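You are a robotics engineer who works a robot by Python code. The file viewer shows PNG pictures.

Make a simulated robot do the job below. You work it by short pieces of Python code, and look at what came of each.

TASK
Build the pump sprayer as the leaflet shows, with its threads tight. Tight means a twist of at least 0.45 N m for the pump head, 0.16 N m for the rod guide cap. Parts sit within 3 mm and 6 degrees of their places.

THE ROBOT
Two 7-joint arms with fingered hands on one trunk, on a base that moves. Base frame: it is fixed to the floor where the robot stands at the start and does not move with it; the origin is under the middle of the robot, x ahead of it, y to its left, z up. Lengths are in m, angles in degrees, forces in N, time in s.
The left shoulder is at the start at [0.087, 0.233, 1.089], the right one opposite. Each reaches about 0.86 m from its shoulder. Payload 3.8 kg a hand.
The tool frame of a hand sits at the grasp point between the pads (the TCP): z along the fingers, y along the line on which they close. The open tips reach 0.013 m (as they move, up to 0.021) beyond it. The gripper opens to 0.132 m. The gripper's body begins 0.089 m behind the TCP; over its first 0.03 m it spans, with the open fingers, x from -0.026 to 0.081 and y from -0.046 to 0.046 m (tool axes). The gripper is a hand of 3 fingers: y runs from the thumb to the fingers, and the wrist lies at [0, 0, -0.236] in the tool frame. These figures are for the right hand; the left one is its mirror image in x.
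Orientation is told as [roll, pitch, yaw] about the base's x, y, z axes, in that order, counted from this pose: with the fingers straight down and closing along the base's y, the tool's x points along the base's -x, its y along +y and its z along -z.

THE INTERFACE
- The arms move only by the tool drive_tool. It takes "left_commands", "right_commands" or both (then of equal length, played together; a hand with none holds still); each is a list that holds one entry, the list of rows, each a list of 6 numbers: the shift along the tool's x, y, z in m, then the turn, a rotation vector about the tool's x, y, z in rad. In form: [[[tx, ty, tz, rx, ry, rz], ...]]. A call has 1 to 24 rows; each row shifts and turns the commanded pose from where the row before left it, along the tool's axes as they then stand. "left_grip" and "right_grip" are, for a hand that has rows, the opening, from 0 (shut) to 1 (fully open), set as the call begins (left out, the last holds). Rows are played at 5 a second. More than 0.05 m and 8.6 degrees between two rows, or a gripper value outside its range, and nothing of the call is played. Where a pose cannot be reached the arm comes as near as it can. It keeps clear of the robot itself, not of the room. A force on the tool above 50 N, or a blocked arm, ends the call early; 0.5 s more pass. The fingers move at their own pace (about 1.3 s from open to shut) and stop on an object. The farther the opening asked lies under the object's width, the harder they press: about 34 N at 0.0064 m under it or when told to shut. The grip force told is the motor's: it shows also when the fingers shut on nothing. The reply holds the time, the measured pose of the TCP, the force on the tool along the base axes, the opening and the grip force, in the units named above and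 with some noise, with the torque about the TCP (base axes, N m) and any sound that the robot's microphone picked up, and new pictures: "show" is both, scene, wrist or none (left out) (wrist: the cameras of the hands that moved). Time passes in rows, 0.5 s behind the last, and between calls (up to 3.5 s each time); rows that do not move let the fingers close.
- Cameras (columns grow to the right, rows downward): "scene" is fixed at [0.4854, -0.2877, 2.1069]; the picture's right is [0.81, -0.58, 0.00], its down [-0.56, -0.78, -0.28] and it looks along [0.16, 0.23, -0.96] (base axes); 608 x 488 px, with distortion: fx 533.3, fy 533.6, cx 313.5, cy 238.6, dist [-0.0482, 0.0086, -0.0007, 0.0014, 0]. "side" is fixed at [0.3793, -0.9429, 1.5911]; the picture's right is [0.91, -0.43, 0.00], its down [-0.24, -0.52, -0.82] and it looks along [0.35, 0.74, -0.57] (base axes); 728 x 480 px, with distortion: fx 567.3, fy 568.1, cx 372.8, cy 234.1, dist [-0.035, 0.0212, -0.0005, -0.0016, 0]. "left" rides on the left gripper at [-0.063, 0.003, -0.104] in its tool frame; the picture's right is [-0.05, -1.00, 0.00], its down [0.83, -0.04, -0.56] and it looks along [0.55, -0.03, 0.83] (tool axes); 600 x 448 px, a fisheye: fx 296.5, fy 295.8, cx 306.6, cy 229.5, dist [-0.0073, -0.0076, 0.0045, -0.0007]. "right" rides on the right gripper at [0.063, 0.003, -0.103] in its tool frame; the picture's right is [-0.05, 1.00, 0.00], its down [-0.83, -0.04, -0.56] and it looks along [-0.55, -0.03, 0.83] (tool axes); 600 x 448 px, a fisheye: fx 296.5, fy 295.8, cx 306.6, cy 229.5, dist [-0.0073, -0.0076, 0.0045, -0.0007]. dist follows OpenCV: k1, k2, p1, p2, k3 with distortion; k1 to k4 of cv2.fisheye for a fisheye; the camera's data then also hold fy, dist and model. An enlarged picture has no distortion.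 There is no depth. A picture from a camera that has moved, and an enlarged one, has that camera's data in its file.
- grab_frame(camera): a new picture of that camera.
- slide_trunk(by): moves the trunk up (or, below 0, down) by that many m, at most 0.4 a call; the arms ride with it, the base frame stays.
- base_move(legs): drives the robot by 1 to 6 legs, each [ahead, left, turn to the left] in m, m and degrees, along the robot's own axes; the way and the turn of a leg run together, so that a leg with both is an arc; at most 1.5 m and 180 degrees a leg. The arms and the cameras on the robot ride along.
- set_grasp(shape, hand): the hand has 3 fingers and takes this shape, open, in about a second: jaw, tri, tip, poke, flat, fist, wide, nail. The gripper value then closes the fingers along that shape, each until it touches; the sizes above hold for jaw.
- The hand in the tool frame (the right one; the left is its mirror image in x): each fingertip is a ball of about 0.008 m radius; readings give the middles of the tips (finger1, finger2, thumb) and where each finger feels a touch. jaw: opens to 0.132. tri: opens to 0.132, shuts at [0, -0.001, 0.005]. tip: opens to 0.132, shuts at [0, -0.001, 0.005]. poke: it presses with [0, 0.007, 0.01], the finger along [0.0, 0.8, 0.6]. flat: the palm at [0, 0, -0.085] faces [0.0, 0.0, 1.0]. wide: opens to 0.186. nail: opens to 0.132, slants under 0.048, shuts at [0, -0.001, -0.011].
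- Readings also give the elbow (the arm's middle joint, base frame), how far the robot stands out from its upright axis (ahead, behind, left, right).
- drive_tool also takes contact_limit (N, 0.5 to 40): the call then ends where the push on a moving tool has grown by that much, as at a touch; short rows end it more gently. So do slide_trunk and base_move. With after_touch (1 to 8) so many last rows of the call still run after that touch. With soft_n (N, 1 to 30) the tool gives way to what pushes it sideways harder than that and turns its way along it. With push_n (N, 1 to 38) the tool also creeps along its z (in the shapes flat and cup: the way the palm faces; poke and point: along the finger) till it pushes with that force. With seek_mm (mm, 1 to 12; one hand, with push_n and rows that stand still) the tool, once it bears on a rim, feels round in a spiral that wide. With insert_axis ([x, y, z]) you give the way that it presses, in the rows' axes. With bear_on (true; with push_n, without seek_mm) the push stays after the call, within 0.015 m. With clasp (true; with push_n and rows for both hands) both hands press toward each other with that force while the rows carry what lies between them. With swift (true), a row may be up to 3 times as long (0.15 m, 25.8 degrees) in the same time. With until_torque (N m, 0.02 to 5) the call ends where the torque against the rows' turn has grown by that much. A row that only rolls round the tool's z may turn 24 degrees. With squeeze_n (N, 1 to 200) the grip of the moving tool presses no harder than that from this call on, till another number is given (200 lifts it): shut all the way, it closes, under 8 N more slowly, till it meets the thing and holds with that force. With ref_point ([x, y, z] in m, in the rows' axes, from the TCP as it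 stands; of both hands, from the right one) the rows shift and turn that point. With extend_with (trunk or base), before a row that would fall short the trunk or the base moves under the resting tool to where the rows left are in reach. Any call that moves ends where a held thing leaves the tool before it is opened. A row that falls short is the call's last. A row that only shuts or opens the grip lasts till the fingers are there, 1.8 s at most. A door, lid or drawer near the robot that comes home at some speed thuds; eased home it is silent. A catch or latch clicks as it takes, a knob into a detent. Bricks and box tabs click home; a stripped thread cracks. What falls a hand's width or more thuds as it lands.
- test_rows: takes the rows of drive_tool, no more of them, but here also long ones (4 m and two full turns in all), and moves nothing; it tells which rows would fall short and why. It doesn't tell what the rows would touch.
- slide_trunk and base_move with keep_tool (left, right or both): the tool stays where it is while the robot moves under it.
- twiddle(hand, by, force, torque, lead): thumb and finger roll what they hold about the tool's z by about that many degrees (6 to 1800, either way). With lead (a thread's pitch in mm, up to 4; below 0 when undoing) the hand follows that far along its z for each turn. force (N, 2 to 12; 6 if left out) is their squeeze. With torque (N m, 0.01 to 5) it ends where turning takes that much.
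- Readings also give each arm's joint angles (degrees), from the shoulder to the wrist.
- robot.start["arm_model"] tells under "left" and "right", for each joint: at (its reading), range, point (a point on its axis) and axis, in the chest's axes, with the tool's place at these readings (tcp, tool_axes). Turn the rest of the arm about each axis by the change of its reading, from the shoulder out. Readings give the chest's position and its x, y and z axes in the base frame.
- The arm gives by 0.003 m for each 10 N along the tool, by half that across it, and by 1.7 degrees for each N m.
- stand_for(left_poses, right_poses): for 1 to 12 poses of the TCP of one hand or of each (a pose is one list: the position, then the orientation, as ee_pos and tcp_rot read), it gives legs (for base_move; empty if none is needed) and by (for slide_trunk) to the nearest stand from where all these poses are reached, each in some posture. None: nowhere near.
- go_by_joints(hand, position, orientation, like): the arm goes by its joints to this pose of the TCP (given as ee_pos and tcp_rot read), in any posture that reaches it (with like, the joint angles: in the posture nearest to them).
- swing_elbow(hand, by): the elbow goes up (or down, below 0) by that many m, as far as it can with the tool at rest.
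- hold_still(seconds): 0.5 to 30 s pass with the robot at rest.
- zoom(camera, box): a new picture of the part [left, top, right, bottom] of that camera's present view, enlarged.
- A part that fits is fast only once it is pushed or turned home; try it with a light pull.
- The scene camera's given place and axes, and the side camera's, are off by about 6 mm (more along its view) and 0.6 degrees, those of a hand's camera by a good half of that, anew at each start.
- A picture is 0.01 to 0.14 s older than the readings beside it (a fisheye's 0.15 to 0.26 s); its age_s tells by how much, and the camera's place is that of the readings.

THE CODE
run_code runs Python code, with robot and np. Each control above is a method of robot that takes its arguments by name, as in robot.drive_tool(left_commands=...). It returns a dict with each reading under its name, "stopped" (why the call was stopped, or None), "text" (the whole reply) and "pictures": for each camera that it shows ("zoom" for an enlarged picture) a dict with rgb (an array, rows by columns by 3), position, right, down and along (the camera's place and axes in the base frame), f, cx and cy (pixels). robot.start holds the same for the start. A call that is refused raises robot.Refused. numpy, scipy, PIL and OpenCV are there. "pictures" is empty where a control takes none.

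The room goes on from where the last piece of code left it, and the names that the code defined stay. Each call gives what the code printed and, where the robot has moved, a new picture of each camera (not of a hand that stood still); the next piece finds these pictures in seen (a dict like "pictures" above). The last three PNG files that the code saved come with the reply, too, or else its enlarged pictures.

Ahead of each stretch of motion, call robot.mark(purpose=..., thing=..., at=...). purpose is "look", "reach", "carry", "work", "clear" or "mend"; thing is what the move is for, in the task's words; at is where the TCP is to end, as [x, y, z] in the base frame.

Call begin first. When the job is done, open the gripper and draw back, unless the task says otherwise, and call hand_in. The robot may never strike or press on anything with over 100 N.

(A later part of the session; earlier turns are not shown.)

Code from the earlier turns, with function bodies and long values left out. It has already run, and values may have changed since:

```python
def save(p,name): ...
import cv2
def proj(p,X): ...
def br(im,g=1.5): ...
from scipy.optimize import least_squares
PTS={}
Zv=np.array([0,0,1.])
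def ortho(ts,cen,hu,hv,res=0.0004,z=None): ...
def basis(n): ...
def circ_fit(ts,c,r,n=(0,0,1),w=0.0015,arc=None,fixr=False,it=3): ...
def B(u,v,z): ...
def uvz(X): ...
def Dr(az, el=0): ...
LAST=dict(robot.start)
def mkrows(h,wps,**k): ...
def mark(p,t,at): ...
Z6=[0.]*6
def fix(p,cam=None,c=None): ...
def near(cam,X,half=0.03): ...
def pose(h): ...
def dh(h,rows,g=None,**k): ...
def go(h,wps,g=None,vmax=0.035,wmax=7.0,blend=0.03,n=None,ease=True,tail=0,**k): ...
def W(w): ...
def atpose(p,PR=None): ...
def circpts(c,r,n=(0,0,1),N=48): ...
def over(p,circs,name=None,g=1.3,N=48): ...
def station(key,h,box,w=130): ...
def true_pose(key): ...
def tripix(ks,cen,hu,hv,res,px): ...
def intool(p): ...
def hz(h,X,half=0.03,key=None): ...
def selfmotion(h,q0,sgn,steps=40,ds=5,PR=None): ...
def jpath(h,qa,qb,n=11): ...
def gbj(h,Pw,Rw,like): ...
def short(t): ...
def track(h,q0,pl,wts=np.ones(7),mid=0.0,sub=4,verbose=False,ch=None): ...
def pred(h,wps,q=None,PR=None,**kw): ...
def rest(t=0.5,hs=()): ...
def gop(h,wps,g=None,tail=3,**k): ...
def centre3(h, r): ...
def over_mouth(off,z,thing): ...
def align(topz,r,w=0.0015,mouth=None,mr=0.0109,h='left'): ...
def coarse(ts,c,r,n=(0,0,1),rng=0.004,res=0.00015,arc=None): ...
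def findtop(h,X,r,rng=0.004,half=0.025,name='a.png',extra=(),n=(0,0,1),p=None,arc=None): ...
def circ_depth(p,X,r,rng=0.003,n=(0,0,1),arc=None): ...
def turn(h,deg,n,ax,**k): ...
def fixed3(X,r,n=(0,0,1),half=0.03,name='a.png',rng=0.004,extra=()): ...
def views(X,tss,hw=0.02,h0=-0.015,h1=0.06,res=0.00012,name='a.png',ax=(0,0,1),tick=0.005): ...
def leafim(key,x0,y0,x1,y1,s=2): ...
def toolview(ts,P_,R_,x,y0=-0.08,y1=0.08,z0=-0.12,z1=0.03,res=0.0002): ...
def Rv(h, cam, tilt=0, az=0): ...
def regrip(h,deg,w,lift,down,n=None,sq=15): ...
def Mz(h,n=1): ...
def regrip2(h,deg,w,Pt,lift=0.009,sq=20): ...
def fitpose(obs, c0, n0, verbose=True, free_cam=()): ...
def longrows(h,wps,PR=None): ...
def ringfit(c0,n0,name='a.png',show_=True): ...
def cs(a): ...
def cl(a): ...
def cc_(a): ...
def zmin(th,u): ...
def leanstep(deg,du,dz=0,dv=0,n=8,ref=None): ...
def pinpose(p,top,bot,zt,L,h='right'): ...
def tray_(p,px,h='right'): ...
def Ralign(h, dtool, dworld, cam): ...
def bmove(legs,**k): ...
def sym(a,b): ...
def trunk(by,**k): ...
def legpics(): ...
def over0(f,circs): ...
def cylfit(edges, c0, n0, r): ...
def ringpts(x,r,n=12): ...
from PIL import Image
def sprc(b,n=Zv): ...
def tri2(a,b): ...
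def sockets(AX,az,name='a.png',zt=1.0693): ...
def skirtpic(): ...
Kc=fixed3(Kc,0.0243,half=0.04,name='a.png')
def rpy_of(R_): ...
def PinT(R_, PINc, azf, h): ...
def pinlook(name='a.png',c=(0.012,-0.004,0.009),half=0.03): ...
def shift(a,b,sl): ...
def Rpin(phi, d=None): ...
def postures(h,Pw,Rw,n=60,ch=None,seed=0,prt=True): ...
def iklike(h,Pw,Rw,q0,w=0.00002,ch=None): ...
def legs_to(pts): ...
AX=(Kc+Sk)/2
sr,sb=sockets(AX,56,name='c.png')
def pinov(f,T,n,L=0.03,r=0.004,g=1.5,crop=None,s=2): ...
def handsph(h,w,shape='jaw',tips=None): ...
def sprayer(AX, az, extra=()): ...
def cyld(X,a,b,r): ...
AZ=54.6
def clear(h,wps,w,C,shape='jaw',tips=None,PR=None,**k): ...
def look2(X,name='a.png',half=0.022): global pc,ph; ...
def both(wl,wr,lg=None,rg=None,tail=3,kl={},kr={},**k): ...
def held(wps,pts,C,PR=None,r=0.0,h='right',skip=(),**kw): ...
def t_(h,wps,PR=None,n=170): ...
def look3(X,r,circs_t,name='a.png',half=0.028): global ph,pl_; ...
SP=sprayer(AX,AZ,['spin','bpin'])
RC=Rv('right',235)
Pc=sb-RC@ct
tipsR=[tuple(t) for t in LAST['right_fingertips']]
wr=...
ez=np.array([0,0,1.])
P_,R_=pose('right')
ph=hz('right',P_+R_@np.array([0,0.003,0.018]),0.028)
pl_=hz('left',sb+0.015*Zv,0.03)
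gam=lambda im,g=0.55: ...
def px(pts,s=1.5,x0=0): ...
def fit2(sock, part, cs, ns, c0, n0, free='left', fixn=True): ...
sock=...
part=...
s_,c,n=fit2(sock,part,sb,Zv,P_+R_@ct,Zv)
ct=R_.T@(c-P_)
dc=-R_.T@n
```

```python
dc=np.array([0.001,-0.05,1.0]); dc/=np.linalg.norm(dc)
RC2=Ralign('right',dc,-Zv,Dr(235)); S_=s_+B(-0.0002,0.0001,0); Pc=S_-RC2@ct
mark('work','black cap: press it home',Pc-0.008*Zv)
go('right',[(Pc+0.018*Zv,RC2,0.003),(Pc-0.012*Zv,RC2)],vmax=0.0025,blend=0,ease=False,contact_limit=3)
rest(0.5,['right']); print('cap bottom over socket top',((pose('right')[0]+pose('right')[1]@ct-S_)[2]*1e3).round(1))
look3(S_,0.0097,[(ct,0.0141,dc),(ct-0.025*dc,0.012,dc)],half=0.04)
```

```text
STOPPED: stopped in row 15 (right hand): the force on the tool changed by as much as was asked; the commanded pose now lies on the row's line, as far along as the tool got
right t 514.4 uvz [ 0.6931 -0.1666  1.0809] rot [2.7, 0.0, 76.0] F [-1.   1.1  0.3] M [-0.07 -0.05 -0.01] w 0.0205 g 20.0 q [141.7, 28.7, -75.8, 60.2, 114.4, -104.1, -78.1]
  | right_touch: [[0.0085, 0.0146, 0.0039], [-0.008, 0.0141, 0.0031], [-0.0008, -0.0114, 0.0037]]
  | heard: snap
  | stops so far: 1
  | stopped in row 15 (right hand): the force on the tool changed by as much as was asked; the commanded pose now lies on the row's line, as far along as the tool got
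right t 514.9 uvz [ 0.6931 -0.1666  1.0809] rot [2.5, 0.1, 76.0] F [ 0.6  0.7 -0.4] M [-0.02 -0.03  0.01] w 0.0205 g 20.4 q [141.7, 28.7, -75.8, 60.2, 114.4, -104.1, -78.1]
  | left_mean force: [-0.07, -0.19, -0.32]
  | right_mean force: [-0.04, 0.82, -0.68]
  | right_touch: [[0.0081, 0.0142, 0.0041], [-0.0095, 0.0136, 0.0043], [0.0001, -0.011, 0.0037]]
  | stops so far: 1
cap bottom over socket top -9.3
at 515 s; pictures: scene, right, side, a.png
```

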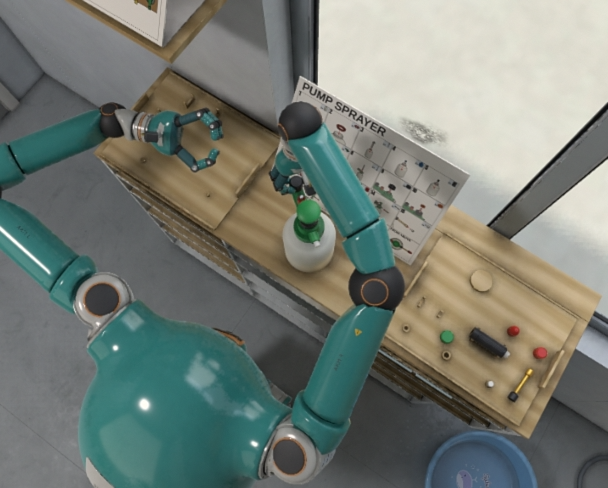

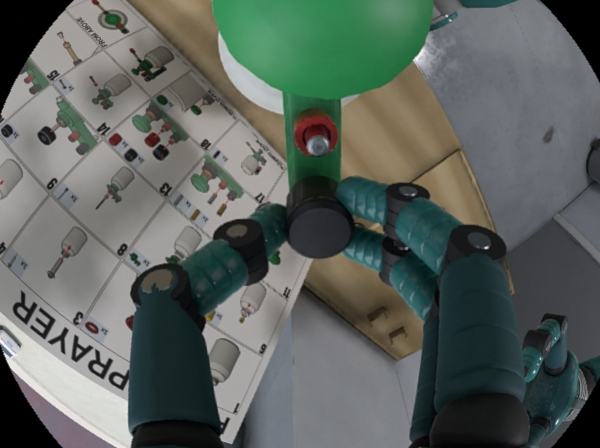

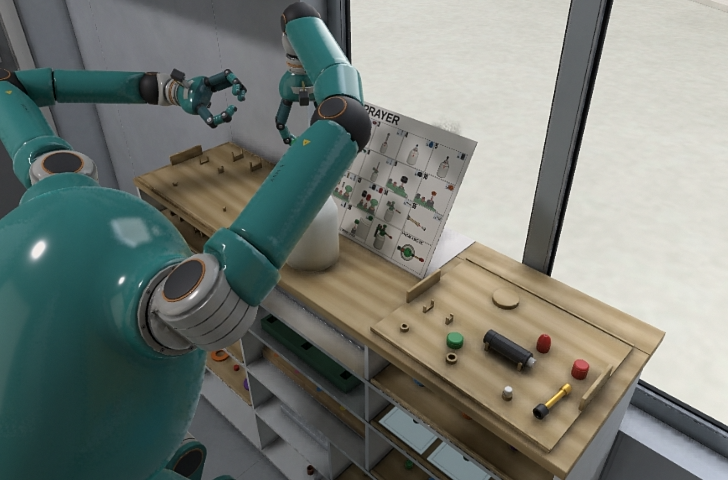

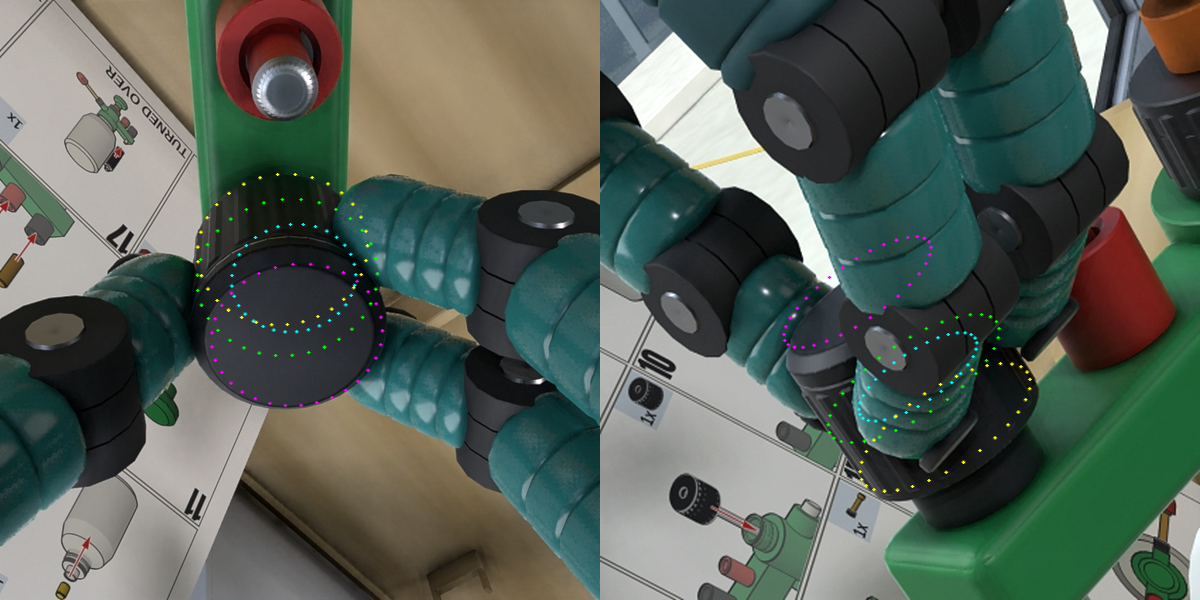

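```python
P_,R_=pose('right')
go('right',[(P_-0.004*Zv,None)],vmax=0.001,ease=False,contact_limit=8)
rest(0.5,['right'])
a=hz('left',S_-0.008*Zv,0.03)
P1,R_=pose('right')
go('right',[(P_+0.003*Zv,None)],vmax=0.001,ease=False,tail=3)
b=hz('left',S_-0.008*Zv,0.03)
Image.fromarray(np.hstack([gam(a['rgb'],0.7),gam(b['rgb'],0.7)])).save('a.png')
```

```text
right t 515.9 uvz [ 0.6928 -0.1656  1.0796] rot [2.6, -0.2, 75.9] F [1.1 0.2 6.4] M [ 0.   -0.05 -0.01] w 0.021 g 19.6 q [141.5, 28.7, -75.7, 60.5, 114.2, -103.9, -78.0]
  | right_touch: [[0.0075, 0.0143, 0.0044], [-0.0093, 0.0137, 0.0035], [-0.0002, -0.0107, 0.0037]]
  | stops so far: 1
right t 516.5 uvz [ 0.6928 -0.1656  1.0796] rot [2.6, -0.2, 76.0] F [1.2 0.7 5.4] M [-0.04 -0.04  0.04] w 0.021 g 19.5 q [141.5, 28.7, -75.7, 60.5, 114.2, -103.9, -78.0]
  | left_mean force: [0.0, 0.0, 0.16]
  | right_mean force: [0.5, 0.63, 6.04]
  | right_touch: [[0.0087, 0.0139, 0.0038], [-0.0088, 0.0138, 0.0041], [0.0005, -0.0111, 0.0038]]
  | stops so far: 1
right t 518.1 uvz [ 0.6916 -0.1669  1.0811] rot [2.6, 0.1, 76.0] F [ 0.4 -0.5 -3.1] M [-0.03 -0.01  0.  ] w 0.021 g 20.3 q [141.6, 28.7, -75.6, 60.4, 114.2, -104.2, -78.0]
  | left_mean force: [0.08, -0.01, -0.24]
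  | right_mean force: [-0.41, -0.4, -1.79]
  | right_touch: [[0.0078, 0.0139, 0.0039], [-0.0087, 0.014, 0.0039], [-0.0003, -0.0111, 0.0035]]
  | stops so far: 1
at 518 s; pictures: scene, side, a.png
```

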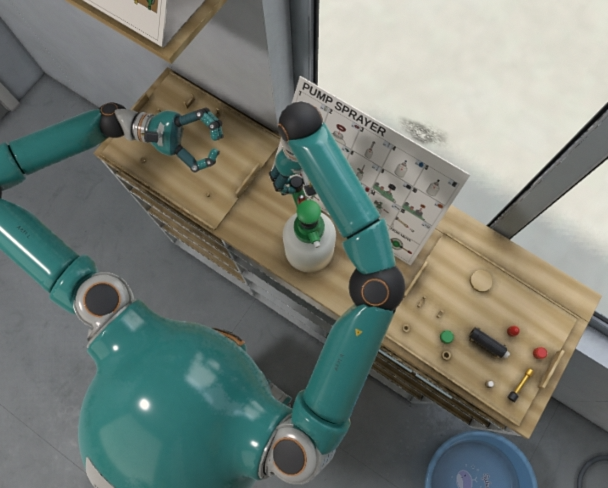

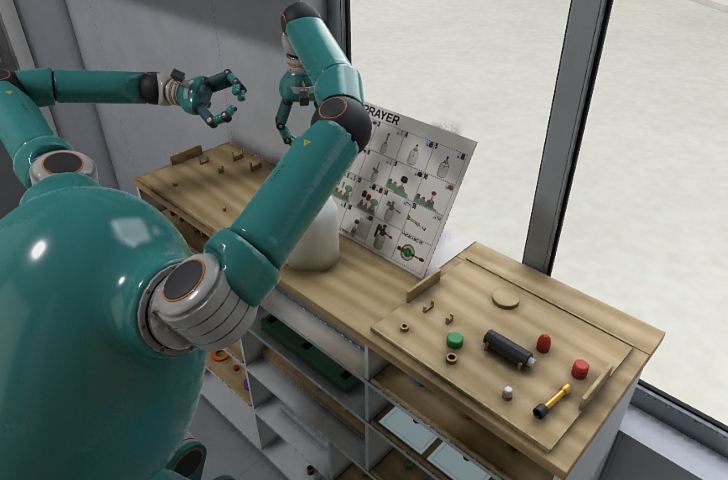

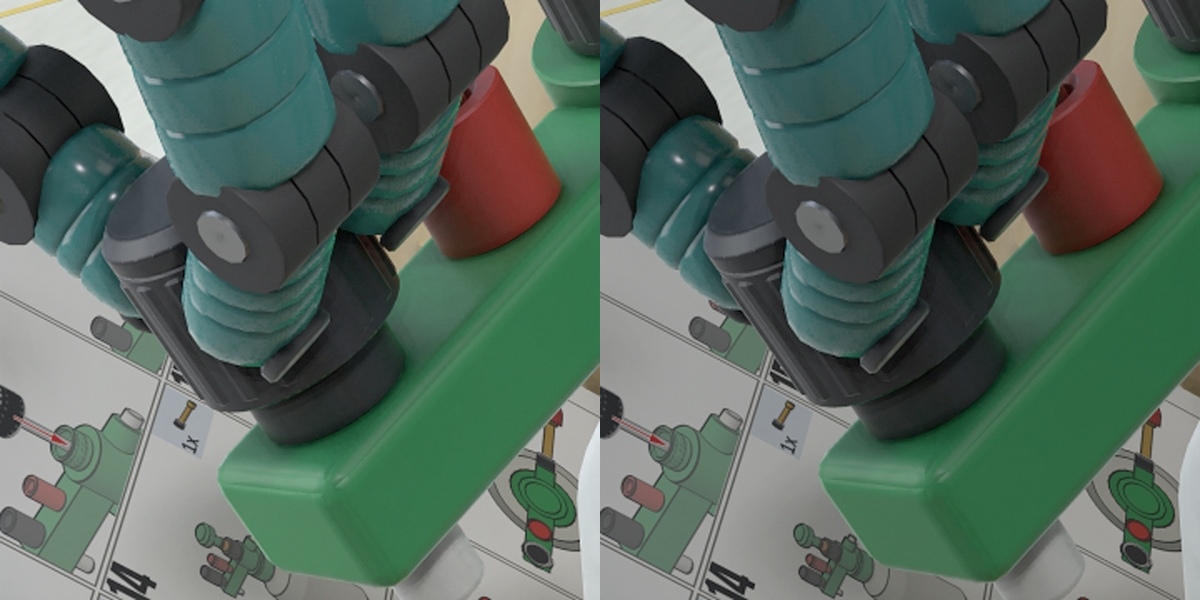

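```python
P_,R_=pose('right'); SP=sprayer(AX,AZ,['spin'])+[('bcap',sb-0.01*Zv,sb+0.016*Zv,0.0145)]
mark('clear','black cap',P_+0.05*Zv)
go('right',[(P_-0.0012*Zv,None)],n=1,ease=False)
dh('right',[Z6]*2,W(0.042))
P_,R_=pose('right'); RD=PTS['pred'].copy()
wr=[(P_+0.025*Zv,R_,0.012),(P_+B(0.008,-0.006,0.075),Rv('right',235,10,35),0.022),(B(0.715,-0.29,1.172),Rv('right',235,10,25)),(B(0.73,-0.50,1.09),Rv('right',230,5,20)),(RD+0.045*Zv,Rv('right',215))]
print(t_('right',wr+[(RD-0.004*Zv,Rv('right',215))])); m=clear('right',wr[:1],0.042,SP); m=clear('right',wr[1:],0.042,SP,PR=wr[0]); pred('right',wr); print(len(mkrows('right',wr,vmax=0.045,blend=0.02)))
```

```text
right t 518.4 uvz [ 0.6917 -0.167   1.0807] rot [2.6, 0.1, 76.0] F [ 0.5  0.  -0.3] M [-0.04 -0.05  0.01] w 0.021 g 20.2 q [141.6, 28.8, -75.6, 60.4, 114.2, -104.2, -78.0]
  | right_touch: [[0.0092, 0.0146, 0.0037], [-0.0086, 0.0142, 0.004], [0.0, -0.0114, 0.0043]]
  | stops so far: 1
right t 519.8 uvz [ 0.6921 -0.1668  1.0802] rot [2.8, 0.1, 76.0] F [-0.6 -0.6  0.1] M [ 0.01 -0.    0.03] w 0.0423 g 0.0 q [141.4, 28.8, -75.6, 60.5, 114.2, -104.1, -78.0]
  | left_mean force: [-0.05, 0.14, -0.05]
  | right_mean force: [-0.13, 0.03, 0.02]
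  | stops so far: 1
every row is in reach
  clear (7 steps): bcap/f2tip 3.8@0, black/f2tip 11.8@0, red/f1tip 17.9@0, spin/f1tip 20.0@0
  clear (190 steps): bcap/f2tip 15.0@0, spin/f1tip 27.1@0, dome/f1nail 28.9@26, knob/f1nail 30.4@24
    [ 142.   28.  -75.   59.  114. -105.  -78.] 0.0 [ 0.56 -0.42  1.23]
    [ 145.   37.  -69.   66.  108. -106.  -79.] 0.0 [ 0.55 -0.47  1.26]
    [ 137.   60.  -67.   80.  108. -110.  -86.] 0.0 [ 0.53 -0.6   1.23]
    [ 126.   78.  -68.   85.  105. -108.  -99.] 0.0 [ 0.48 -0.69  1.19]
    [ 113.   90.  -70.   78.  101. -100. -115.] 0.0 [ 0.44 -0.74  1.16]
    [ 102.   88.  -72.   54.   99.  -94. -134.] 0.0 [ 0.44 -0.74  1.13]
    [ 102.   88.  -72.   54.   99.  -94. -134.] 0.0 [ 0.44 -0.74  1.13]
22
at 520 s; pictures: scene, right, side
```

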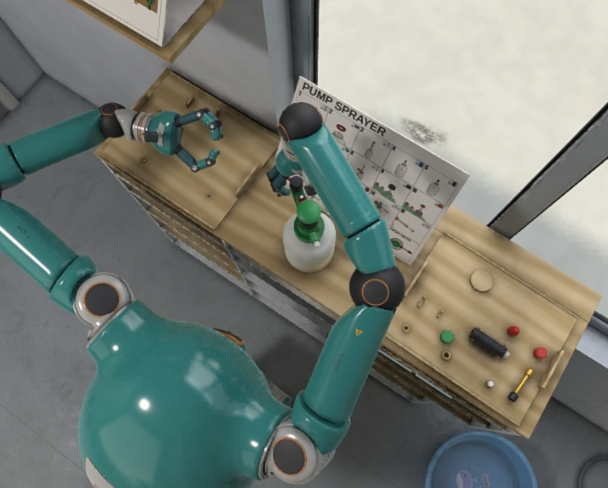

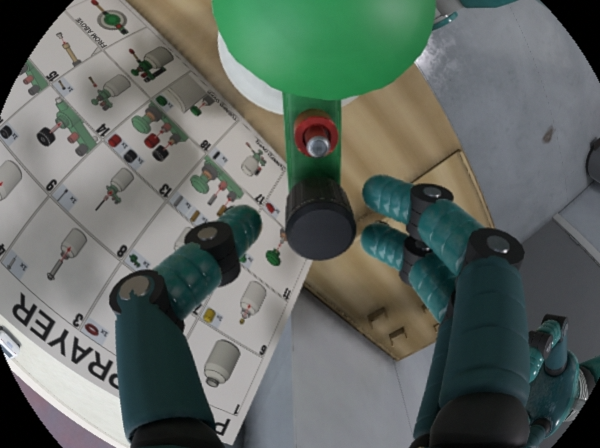

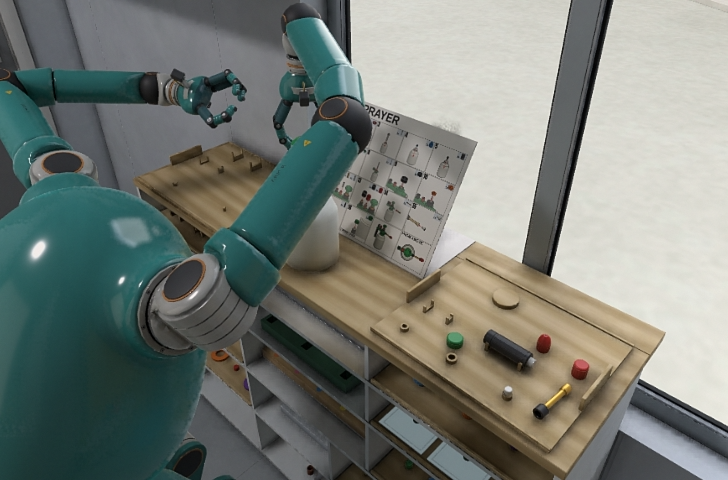

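```python
pc=near('scene',B(0.68,-0.77,0.86),0.11); ps=near('side',B(0.68,-0.77,0.86),0.09)
def gridim(ts,cen,hu,hv,z,res=0.0003,step=0.02):
    im=br(ortho(ts,cen,hu,hv,res=res,z=z),1.3).copy(); c=uvz(cen)
    for u in np.arange(np.ceil((c[0]-hu)/step)*step,c[0]+hu,step):
        for v in np.arange(np.ceil((c[1]-hv)/step)*step,c[1]+hv,step):
            x,y=int((c[1]+hv-v)/res),int((c[0]+hu-u)/res); cv2.circle(im,(x,y),2,(0,255,255),-1)
            if x<step/res: cv2.putText(im,'%.2f'%u,(0,y-4),0,0.4,(0,0,255),1)
            if y<step/res: cv2.putText(im,'%.2f'%v,(x-15,12),0,0.4,(0,0,255),1)
    return im
Image.fromarray(np.hstack([gridim([pc],B(0.68,-0.77,0),0.1,0.11,0.858),gridim([pc],B(0.68,-0.77,0),0.1,0.11,0.882)])).save('a.png'); save(ps,'b.png')
```

```text
at 520 s; pictures: a.png, b.png
```

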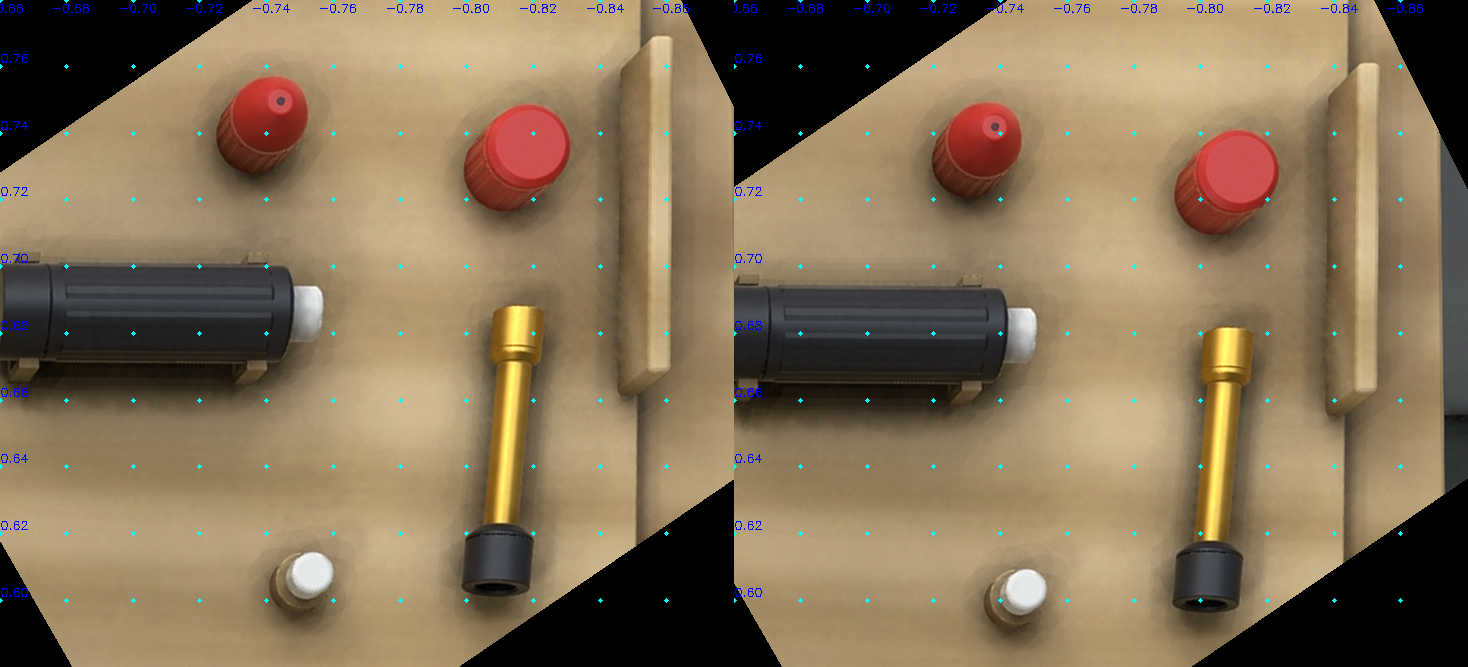

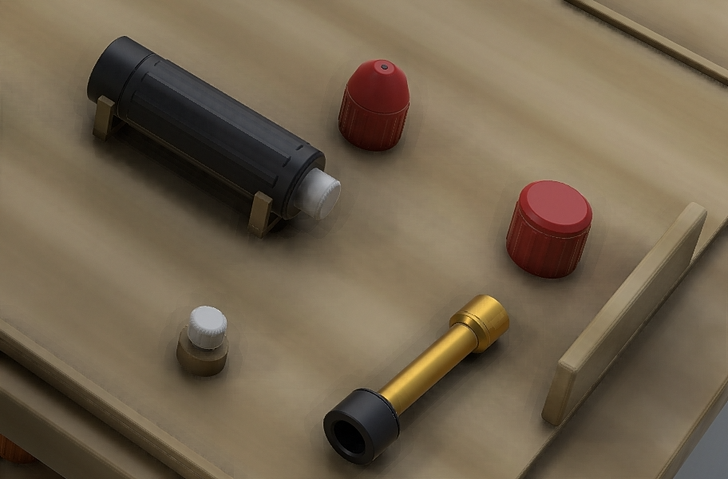

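```python
def board(v,u0=0.663,u1=0.761): return [('board',B(u0,v,z),B(u1,v,z),0.003) for z in np.arange(0.849,0.880,0.003)]
TRAY=dict(board=board(-0.85)+board(-0.49),lance=[('lance',B(0.603,-0.809,0.856),B(0.621,-0.810,0.8555),0.01),('lance',B(0.62,-0.81,0.8555),B(0.687,-0.815,0.8535),0.0075)],
  noz=[('noz',PTS['pnoz']-0.032*Zv,PTS['pnoz'],0.0115)],handle=[('handle',B(0.685,-0.655,0.865),B(0.685,-0.755,0.865),0.016)],swirl=[('swirl',B(0.607,-0.752,0.846),B(0.607,-0.752,0.865),0.008)],
  gcap=[('gcap',B(0.6445,-0.616,0.846),B(0.6445,-0.616,0.861),0.015)],hold=[('holder',B(0.608,-0.637,0.846),B(0.608,-0.637,0.856),0.011),('holder',B(0.609,-0.527,0.846),B(0.609,-0.527,0.856),0.01)])
tray=lambda *skip: sum([v for k,v in TRAY.items() if k not in skip],[])
for cam in(215,235,250,265):
    R1=Rv('right',cam); print(cam,t_('right',[(RD+0.045*Zv,R1),(RD-0.004*Zv,R1)])); clear('right',[(RD-0.004*Zv,R1)],0.04,tray(),PR=(RD+0.045*Zv,R1))
```

```text
215 every row is in reach
  clear (13 steps): board/thdip -12.7@12, bench/f1nail 12.6@12, lance/f1tip 14.1@12, handle/f2dip 18.2@12
235 every row is in reach
  clear (13 steps): board/thdip -1.4@12, lance/f1dist 6.7@12, bench/f1nail 12.6@12, handle/f2dip 17.6@12
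250 every row is in reach
  clear (13 steps): lance/f1dist 5.0@12, board/thdip 9.3@12, bench/f1nail 12.6@12, handle/f2dip 23.8@12
265 right hand would fall short: row 1, 2 (row 1: joint 7 at its end (1 is at the shoulder); short by 0.044 m and 2.0 degrees; another posture of the arm reaches the last pos
  clear (13 steps): lance/f1nail 7.6@12, board/f1dip 12.1@12, bench/f1nail 12.6@12, handle/f2dip 33.1@12
at 520 s; pictures: scene, side
```

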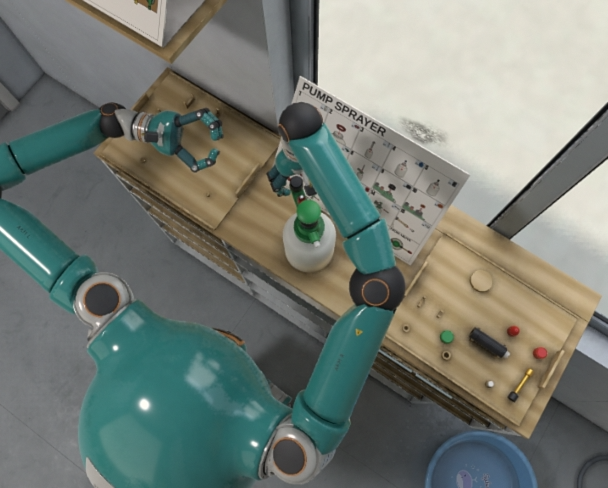

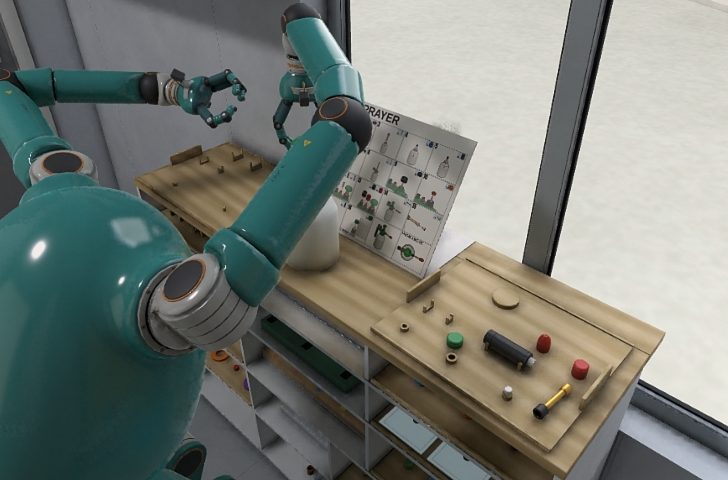

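```python
RR=Rv('right',247)
wr=[(P_+0.025*Zv,R_,0.012),(P_+B(0.008,-0.006,0.075),Rv('right',235,10,35),0.022),(B(0.715,-0.29,1.172),Rv('right',236,10,25)),(B(0.73,-0.50,1.09),Rv('right',240,5,20)),(RD+0.04*Zv,RR)]
mark('reach','red cap',RD-0.003*Zv)
gop('right',wr,vmax=0.047,blend=0.02,tail=3)
RD=findtop('right',RD,[0.0108],rng=0.004,half=0.03,extra=[(-0.024,0.013)])
pl_=hz('left',sb+0.0*Zv-0.017*Dr(AZ),0.04); save(pl_,'b.png')
```

```text
right t 524.7 uvz [ 0.7321 -0.8161  0.9105] rot [0.2, 0.2, 87.8] F [-0.8 -0.9 -0.6] M [0.04 0.   0.03] w 0.0423 g 0.0 q [104.2, 88.3, -78.5, 54.3, 101.7, -91.2, -166.2]
  | left_mean force: [-0.37, -0.12, -0.3]
  | right_mean force: [0.6, -0.44, -0.16]
  | stops so far: 1
fit [ 0.7334 -0.8131  0.871 ] r 10.90 inl 0.51 shift [0.6 1.9 0. ] tool [-0.0034 -0.0001  0.0395]
at 525 s; pictures: scene, right, side, a.png, b.png
```

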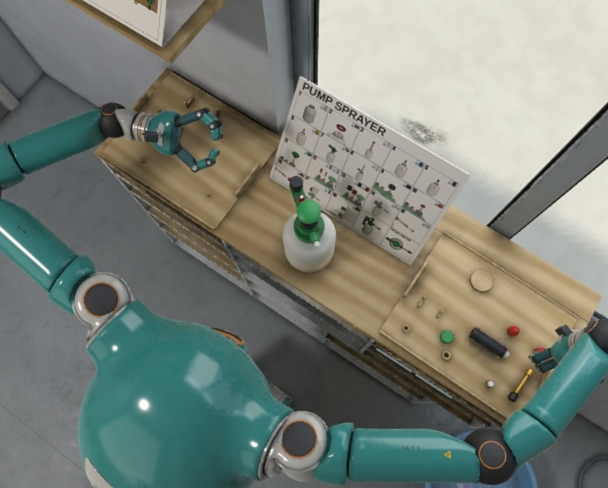

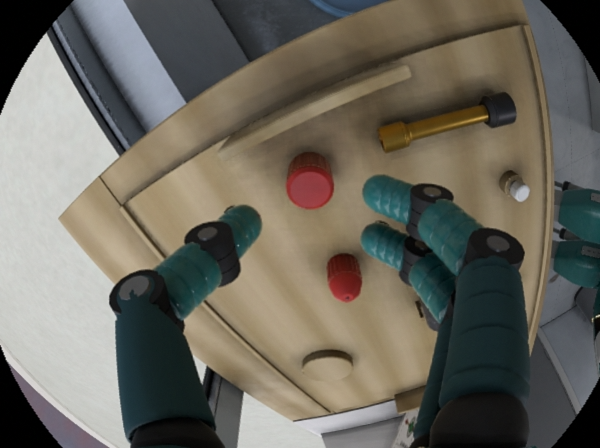

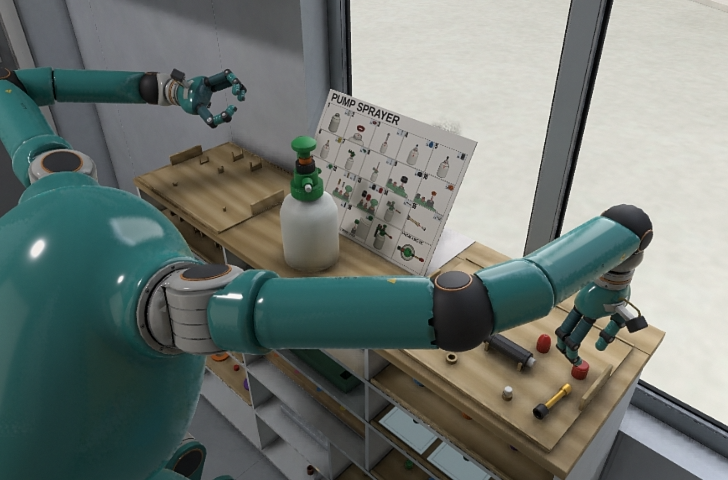

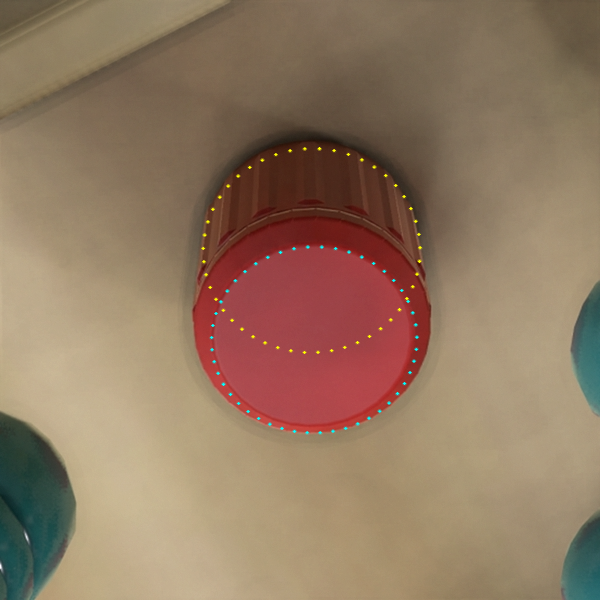

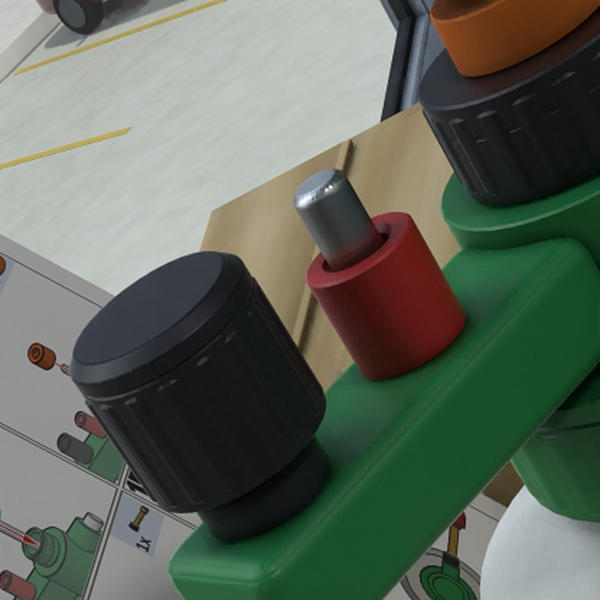

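```python
P_,R_=pose('right'); RD=RD+0.0004*R_[:,0]-0.0003*R_[:,1]
Pg=RD-RR@np.array([0,0.002,-0.0035])
go('right',[(Pg+0.015*Zv,RR),(Pg,RR,0.007)],g=W(0.037),vmax=0.012,blend=0,tail=1)
dh('right',[Z6]*3,0,squeeze_n=20); print(LAST['right_fingertips'],centre3('right',0.013))
RD2=findtop('right',RD,[0.0105],rng=0.003,half=0.028,extra=[(-0.002,0.0128),(-0.0245,0.0128)])
Kc=fixed3(Kc,0.0243,half=0.04,name=None)
p=near('scene',sr,0.025); c=coarse([p],sr,0.0083,(0,0,1),0.004); c,rf,inl=circ_fit([p],c,0.0083,(0,0,1),w=0.0006,it=2); print('red socket',uvz(c).round(4),rf,inl); over(p,[(c,rf,Zv)],'b.png'); sr=c
```

```text
right t 526.2 uvz [ 0.7353 -0.8135  0.8666] rot [0.1, -0.2, 87.8] F [ 0.2 -0.1 -0.1] M [-0.02  0.02 -0.01] w 0.0363 g 0.0 q [102.2, 87.7, -83.1, 55.7, 105.2, -84.7, -165.7]
  | stops so far: 1
right t 527.9 uvz [ 0.7353 -0.8133  0.8664] rot [0.0, -0.2, 87.8] F [-0.6 -1.7 -0.4] M [0.   0.01 0.04] w 0.0172 g 14.3 q [102.2, 87.7, -83.1, 55.7, 105.2, -84.7, -165.7]
  | left_mean force: [0.11, -0.05, 0.05]
  | right_mean force: [0.05, 0.09, 0.07]
  | right_touch: [[0.0084, 0.0127, 0.0046], [-0.0071, 0.0088, 0.0041], [0.001, -0.012, 0.0042]]
  | stops so far: 1
[[0.0117, 0.0166, 0.0049], [-0.0114, 0.0121, 0.0047], [-0.0002, -0.0184, 0.0035]] [0.0029 0.0002 0.0186]
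fit [ 0.7344 -0.8149  0.871 ] r 10.72 inl 0.65 shift [ 0.9 -1.4  0. ] tool [ 0.0019  0.0002 -0.0046]
fixed [ 0.6428 -0.2286  1.1145] [0.11, 0.11] [(np.float64(24.0), np.float64(0.74)), (np.float64(24.04), np.float64(0.64))]
red socket [ 0.6696 -0.192   1.0693] 0.00852295377441091 0.8472222222222222
at 528 s; pictures: scene, right, side, a.png, b.png
```

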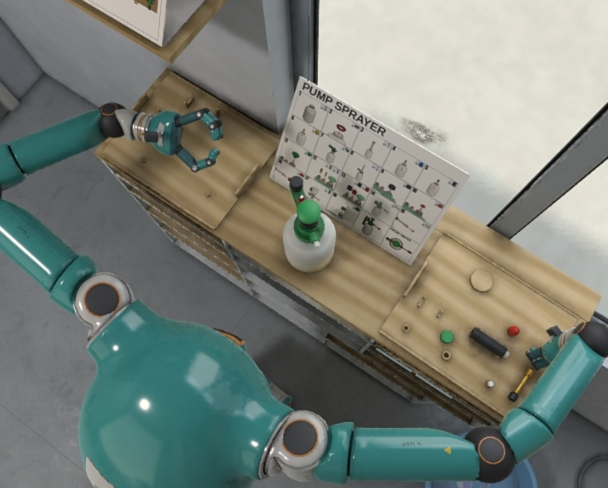

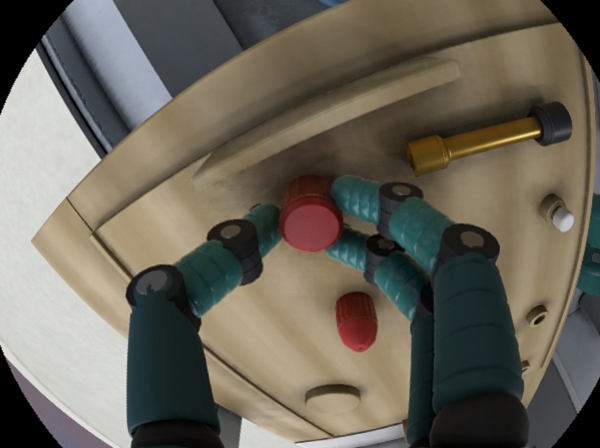

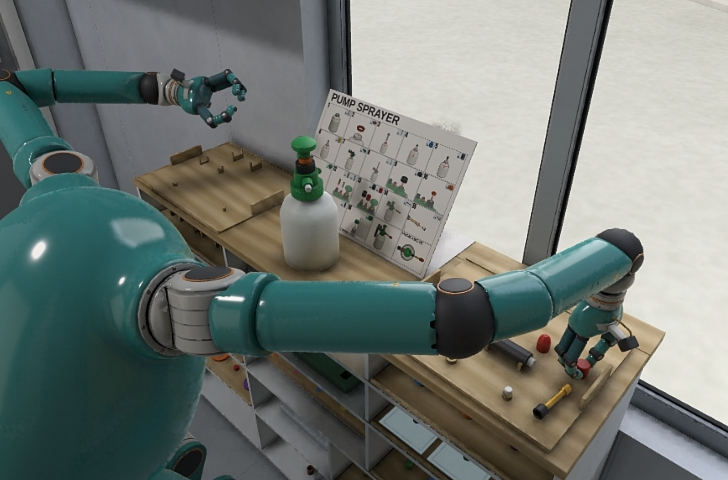

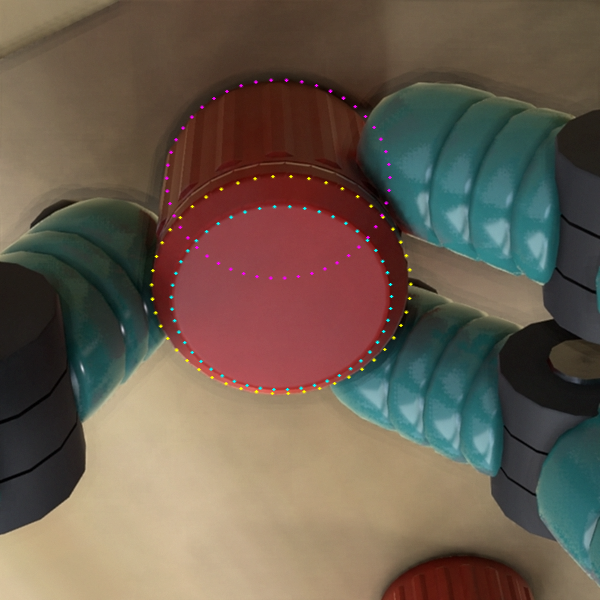

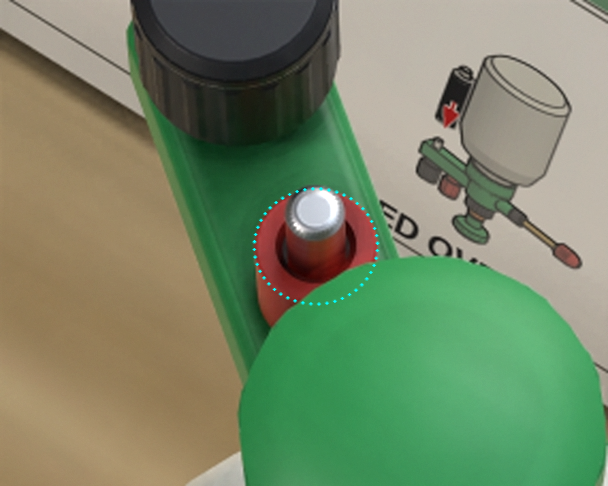

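```python
P_,R_=pose('right'); ct=np.array([0.002,0.0,0.0204])
AX=AX+np.r_[(Kc-AX)[:2]*0,0]; d=uvz(sr)-uvz(AX); AZ=float(np.degrees(np.arctan2(d[1],d[0]))); sb=AX+0.0808*Dr(AZ)+0.002*Zv; print(AZ)
SP=sprayer(AX,AZ,['spin'])+[('bcap',sb-0.01*Zv,sb+0.016*Zv,0.0145)]
RC=Rv('right',AZ+180); Pc=sr-RC@ct
tipsR=[tuple(t) for t in LAST['right_fingertips']]
wr=[(P_+0.035*Zv,RR,0.016),(B(0.73,-0.68,0.99),Rv('right',243)),(B(0.715,-0.47,1.12),Rv('right',238,5,20)),(B(0.70,-0.29,1.175),Rv('right',235,9,25)),(Pc+B(0.002,-0.002,0.08),Rv('right',234,6,35),0.035),(Pc+0.055*Zv,Rv('right',AZ+180,1,35),0.016)]
wr2=[(Pc+0.025*Zv,RC,0.01)]
print(t_('right',wr+wr2+[(Pc-0.012*Zv,RC)])); clear('right',wr+wr2,0,SP+tray(),tips=tipsR); held(wr+wr2,[ct-[0,0,0.008],ct-[0,0,0.018]],SP,r=0.0135,vmax=0.047,blend=0.02); print(len(mkrows('right',wr,vmax=0.047,blend=0.02)))
clear('right',[(Pc-0.011*Zv,RC)],0,SP,tips=tipsR,PR=wr2[0]); clear('right',[(Pc+0.06*Zv,RC)],0.036,SP,PR=(Pc-0.011*Zv,RC))
```

```text
52.97154641877757
every row is in reach
  clear (198 steps): knob/f1tip 7.3@197, board/thdip 9.8@0, lance/f1dip 12.0@0, bench/f1nail 14.8@0
  held: spin 5.5, knob 7.9, bcap 13.0, dome 15.4
21
  clear (9 steps): bcap/f2tip 2.2@6, red/f2tip 2.6@8, spin/f2tip 6.0@6, black/f2tip 7.0@8
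  clear (18 steps): bcap/f2tip 10.9@0, knob/f1tip 11.8@7, red/thtip 12.4@0, spin/thtip 15.1@0
at 528 s; pictures: scene, side
```

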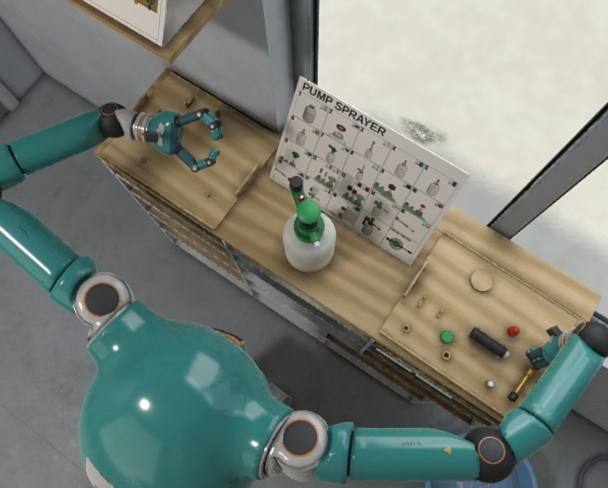

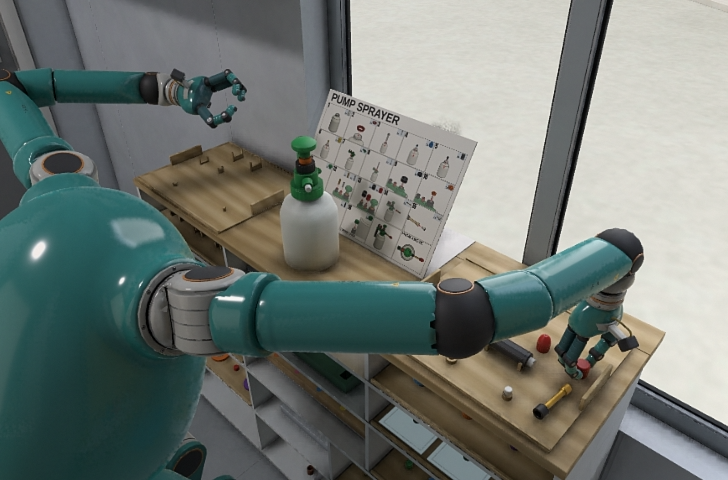

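```python
RC=Rv('right',243); Pc=sr-RC@ct
wr=[(P_+0.035*Zv,RR,0.016),(B(0.73,-0.68,0.99),Rv('right',245)),(B(0.715,-0.47,1.12),Rv('right',243,5,20)),(B(0.70,-0.29,1.175),Rv('right',243,9,25)),(Pc+B(0.002,-0.002,0.08),Rv('right',243,6,35),0.035),(Pc+0.055*Zv,Rv('right',243,1,35),0.016)]
wr2=[(Pc+0.025*Zv,RC,0.01)]
m=clear('right',wr+wr2,0,SP+tray(),tips=tipsR); m2=clear('right',[(Pc-0.011*Zv,RC)],0,SP,tips=tipsR,PR=wr2[0])
mark('carry','red cap onto the red socket',Pc-0.01*Zv)
if m>0.004:
    gop('right',wr,vmax=0.047,blend=0.02,tail=2)
    P_,R_=pose('right'); print('off axis',uvz(P_+R_@ct-sr).round(4))
    look3(sr,0.0083,[(ct,0.0128,ez),(ct-0.025*ez,0.0105,ez)],half=0.055)
```

```text
clear (198 steps): knob/f1tip 4.0@197, board/thdip 9.8@0, dome/f1tip 11.5@196, lance/f1dip 12.0@0
  clear (9 steps): red/f2tip 2.6@8, knob/f1tip 4.0@0, bcap/f2tip 5.3@6, spin/f2tip 6.0@6
right t 532.7 uvz [ 0.6694 -0.1902  1.1451] rot [-0.4, -0.9, 84.1] F [-0.5 -0.4  0.6] M [ 0.01  0.02 -0.03] w 0.0161 g 13.9 q [149.1, 33.5, -76.9, 63.6, 118.6, -107.6, -84.7]
  | left_mean force: [-0.14, -0.55, -0.18]
  | right_mean force: [0.36, -0.38, 0.04]
  | right_touch: [[0.0077, 0.0115, 0.0046], [-0.0067, 0.0083, 0.0047], [0.0012, -0.0123, 0.0043]]
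  | stops so far: 1
off axis [-0.0008  0.0002  0.0554]
at 533 s; pictures: scene, right, side, a.png
```

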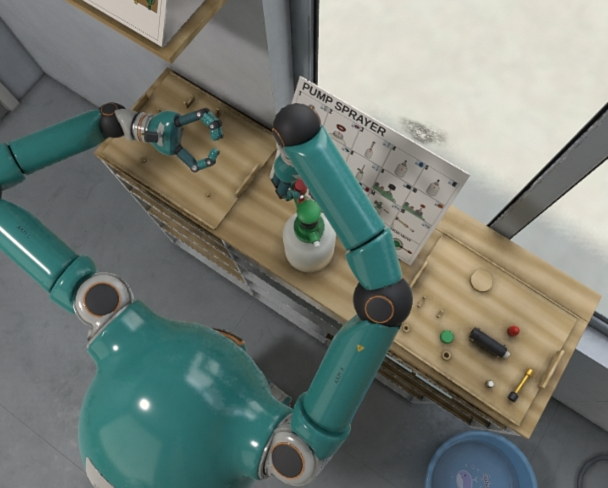

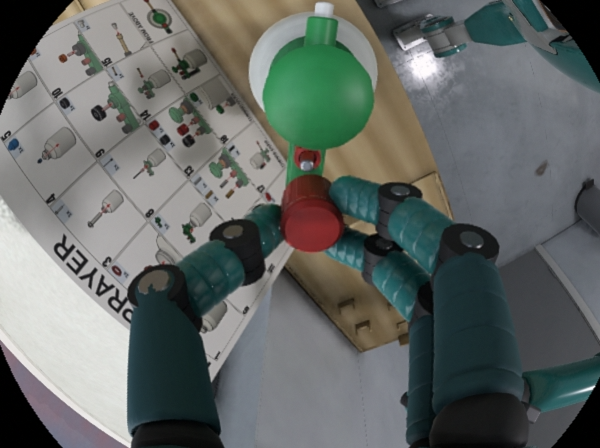

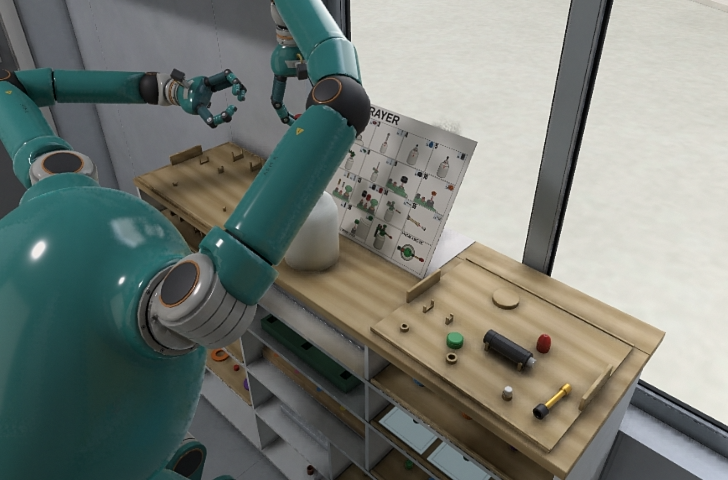

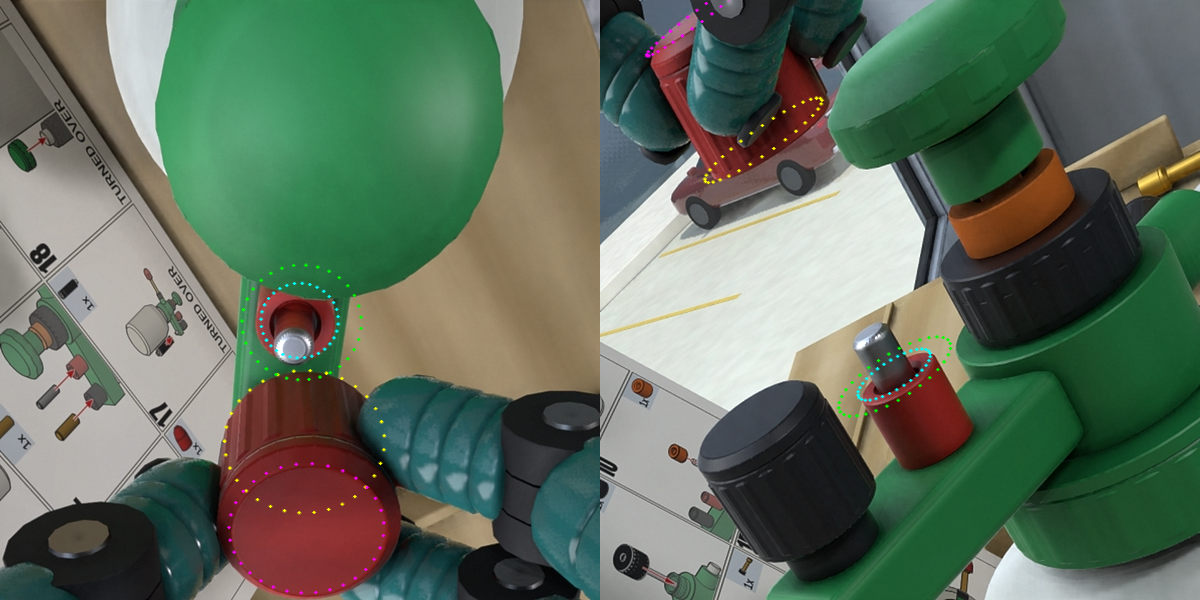

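```python
dc=np.array([0.005,-0.035,1.0]); dc/=np.linalg.norm(dc); ct=np.array([0.002,-0.0008,0.0204])
S_=sr+R_@np.array([-0.0005,-0.0008,0]); S_[2]=1.0693
RC2=Ralign('right',dc,-Zv,Dr(239)); Pc=S_-RC2@ct
wr=[(Pc+0.048*Zv+0.001*Dr(AZ),RC2),(Pc+0.019*Zv+0.0007*Dr(AZ),RC2)]
clear('right',wr+[(Pc-0.011*Zv,RC2)],0,SP,tips=tipsR)
go('right',wr,vmax=0.005,blend=0,ease=False,contact_limit=2.5); rest(0.5,['right'])
look3(S_,0.0083,[(ct,0.0128,dc),(ct-0.025*dc,0.0105,dc)],half=0.035)
```

```text
clear (18 steps): red/f2tip 2.8@17, bcap/f2tip 3.1@14, spin/f2tip 6.0@17, knob/f1tip 6.3@9
right t 534.8 uvz [ 0.6711 -0.1897  1.1082] rot [1.9, -0.1, 80.3] F [ 0.1 -0.4  0.4] M [-0.03 -0.02  0.03] w 0.0161 g 14.2 q [145.0, 34.5, -76.9, 67.7, 118.5, -104.7, -79.4]
  | right_touch: [[0.0078, 0.0107, 0.0053], [-0.0069, 0.0069, 0.0046], [0.0009, -0.0118, 0.004]]
  | stops so far: 1
right t 535.3 uvz [ 0.671  -0.1898  1.108 ] rot [1.9, -0.1, 80.3] F [ 0.1 -0.  -0.8] M [ 0.02  0.06 -0.02] w 0.0161 g 13.9 q [145.0, 34.5, -76.9, 67.7, 118.5, -104.7, -79.5]
  | left_mean force: [-0.05, 0.12, -0.08]
  | right_mean force: [0.1, -0.28, 0.19]
  | right_touch: [[0.0072, 0.0101, 0.0049], [-0.0072, 0.0078, 0.0048], [0.0017, -0.012, 0.0045]]
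  | stops so far: 1
at 535 s; pictures: scene, right, side, a.png
```

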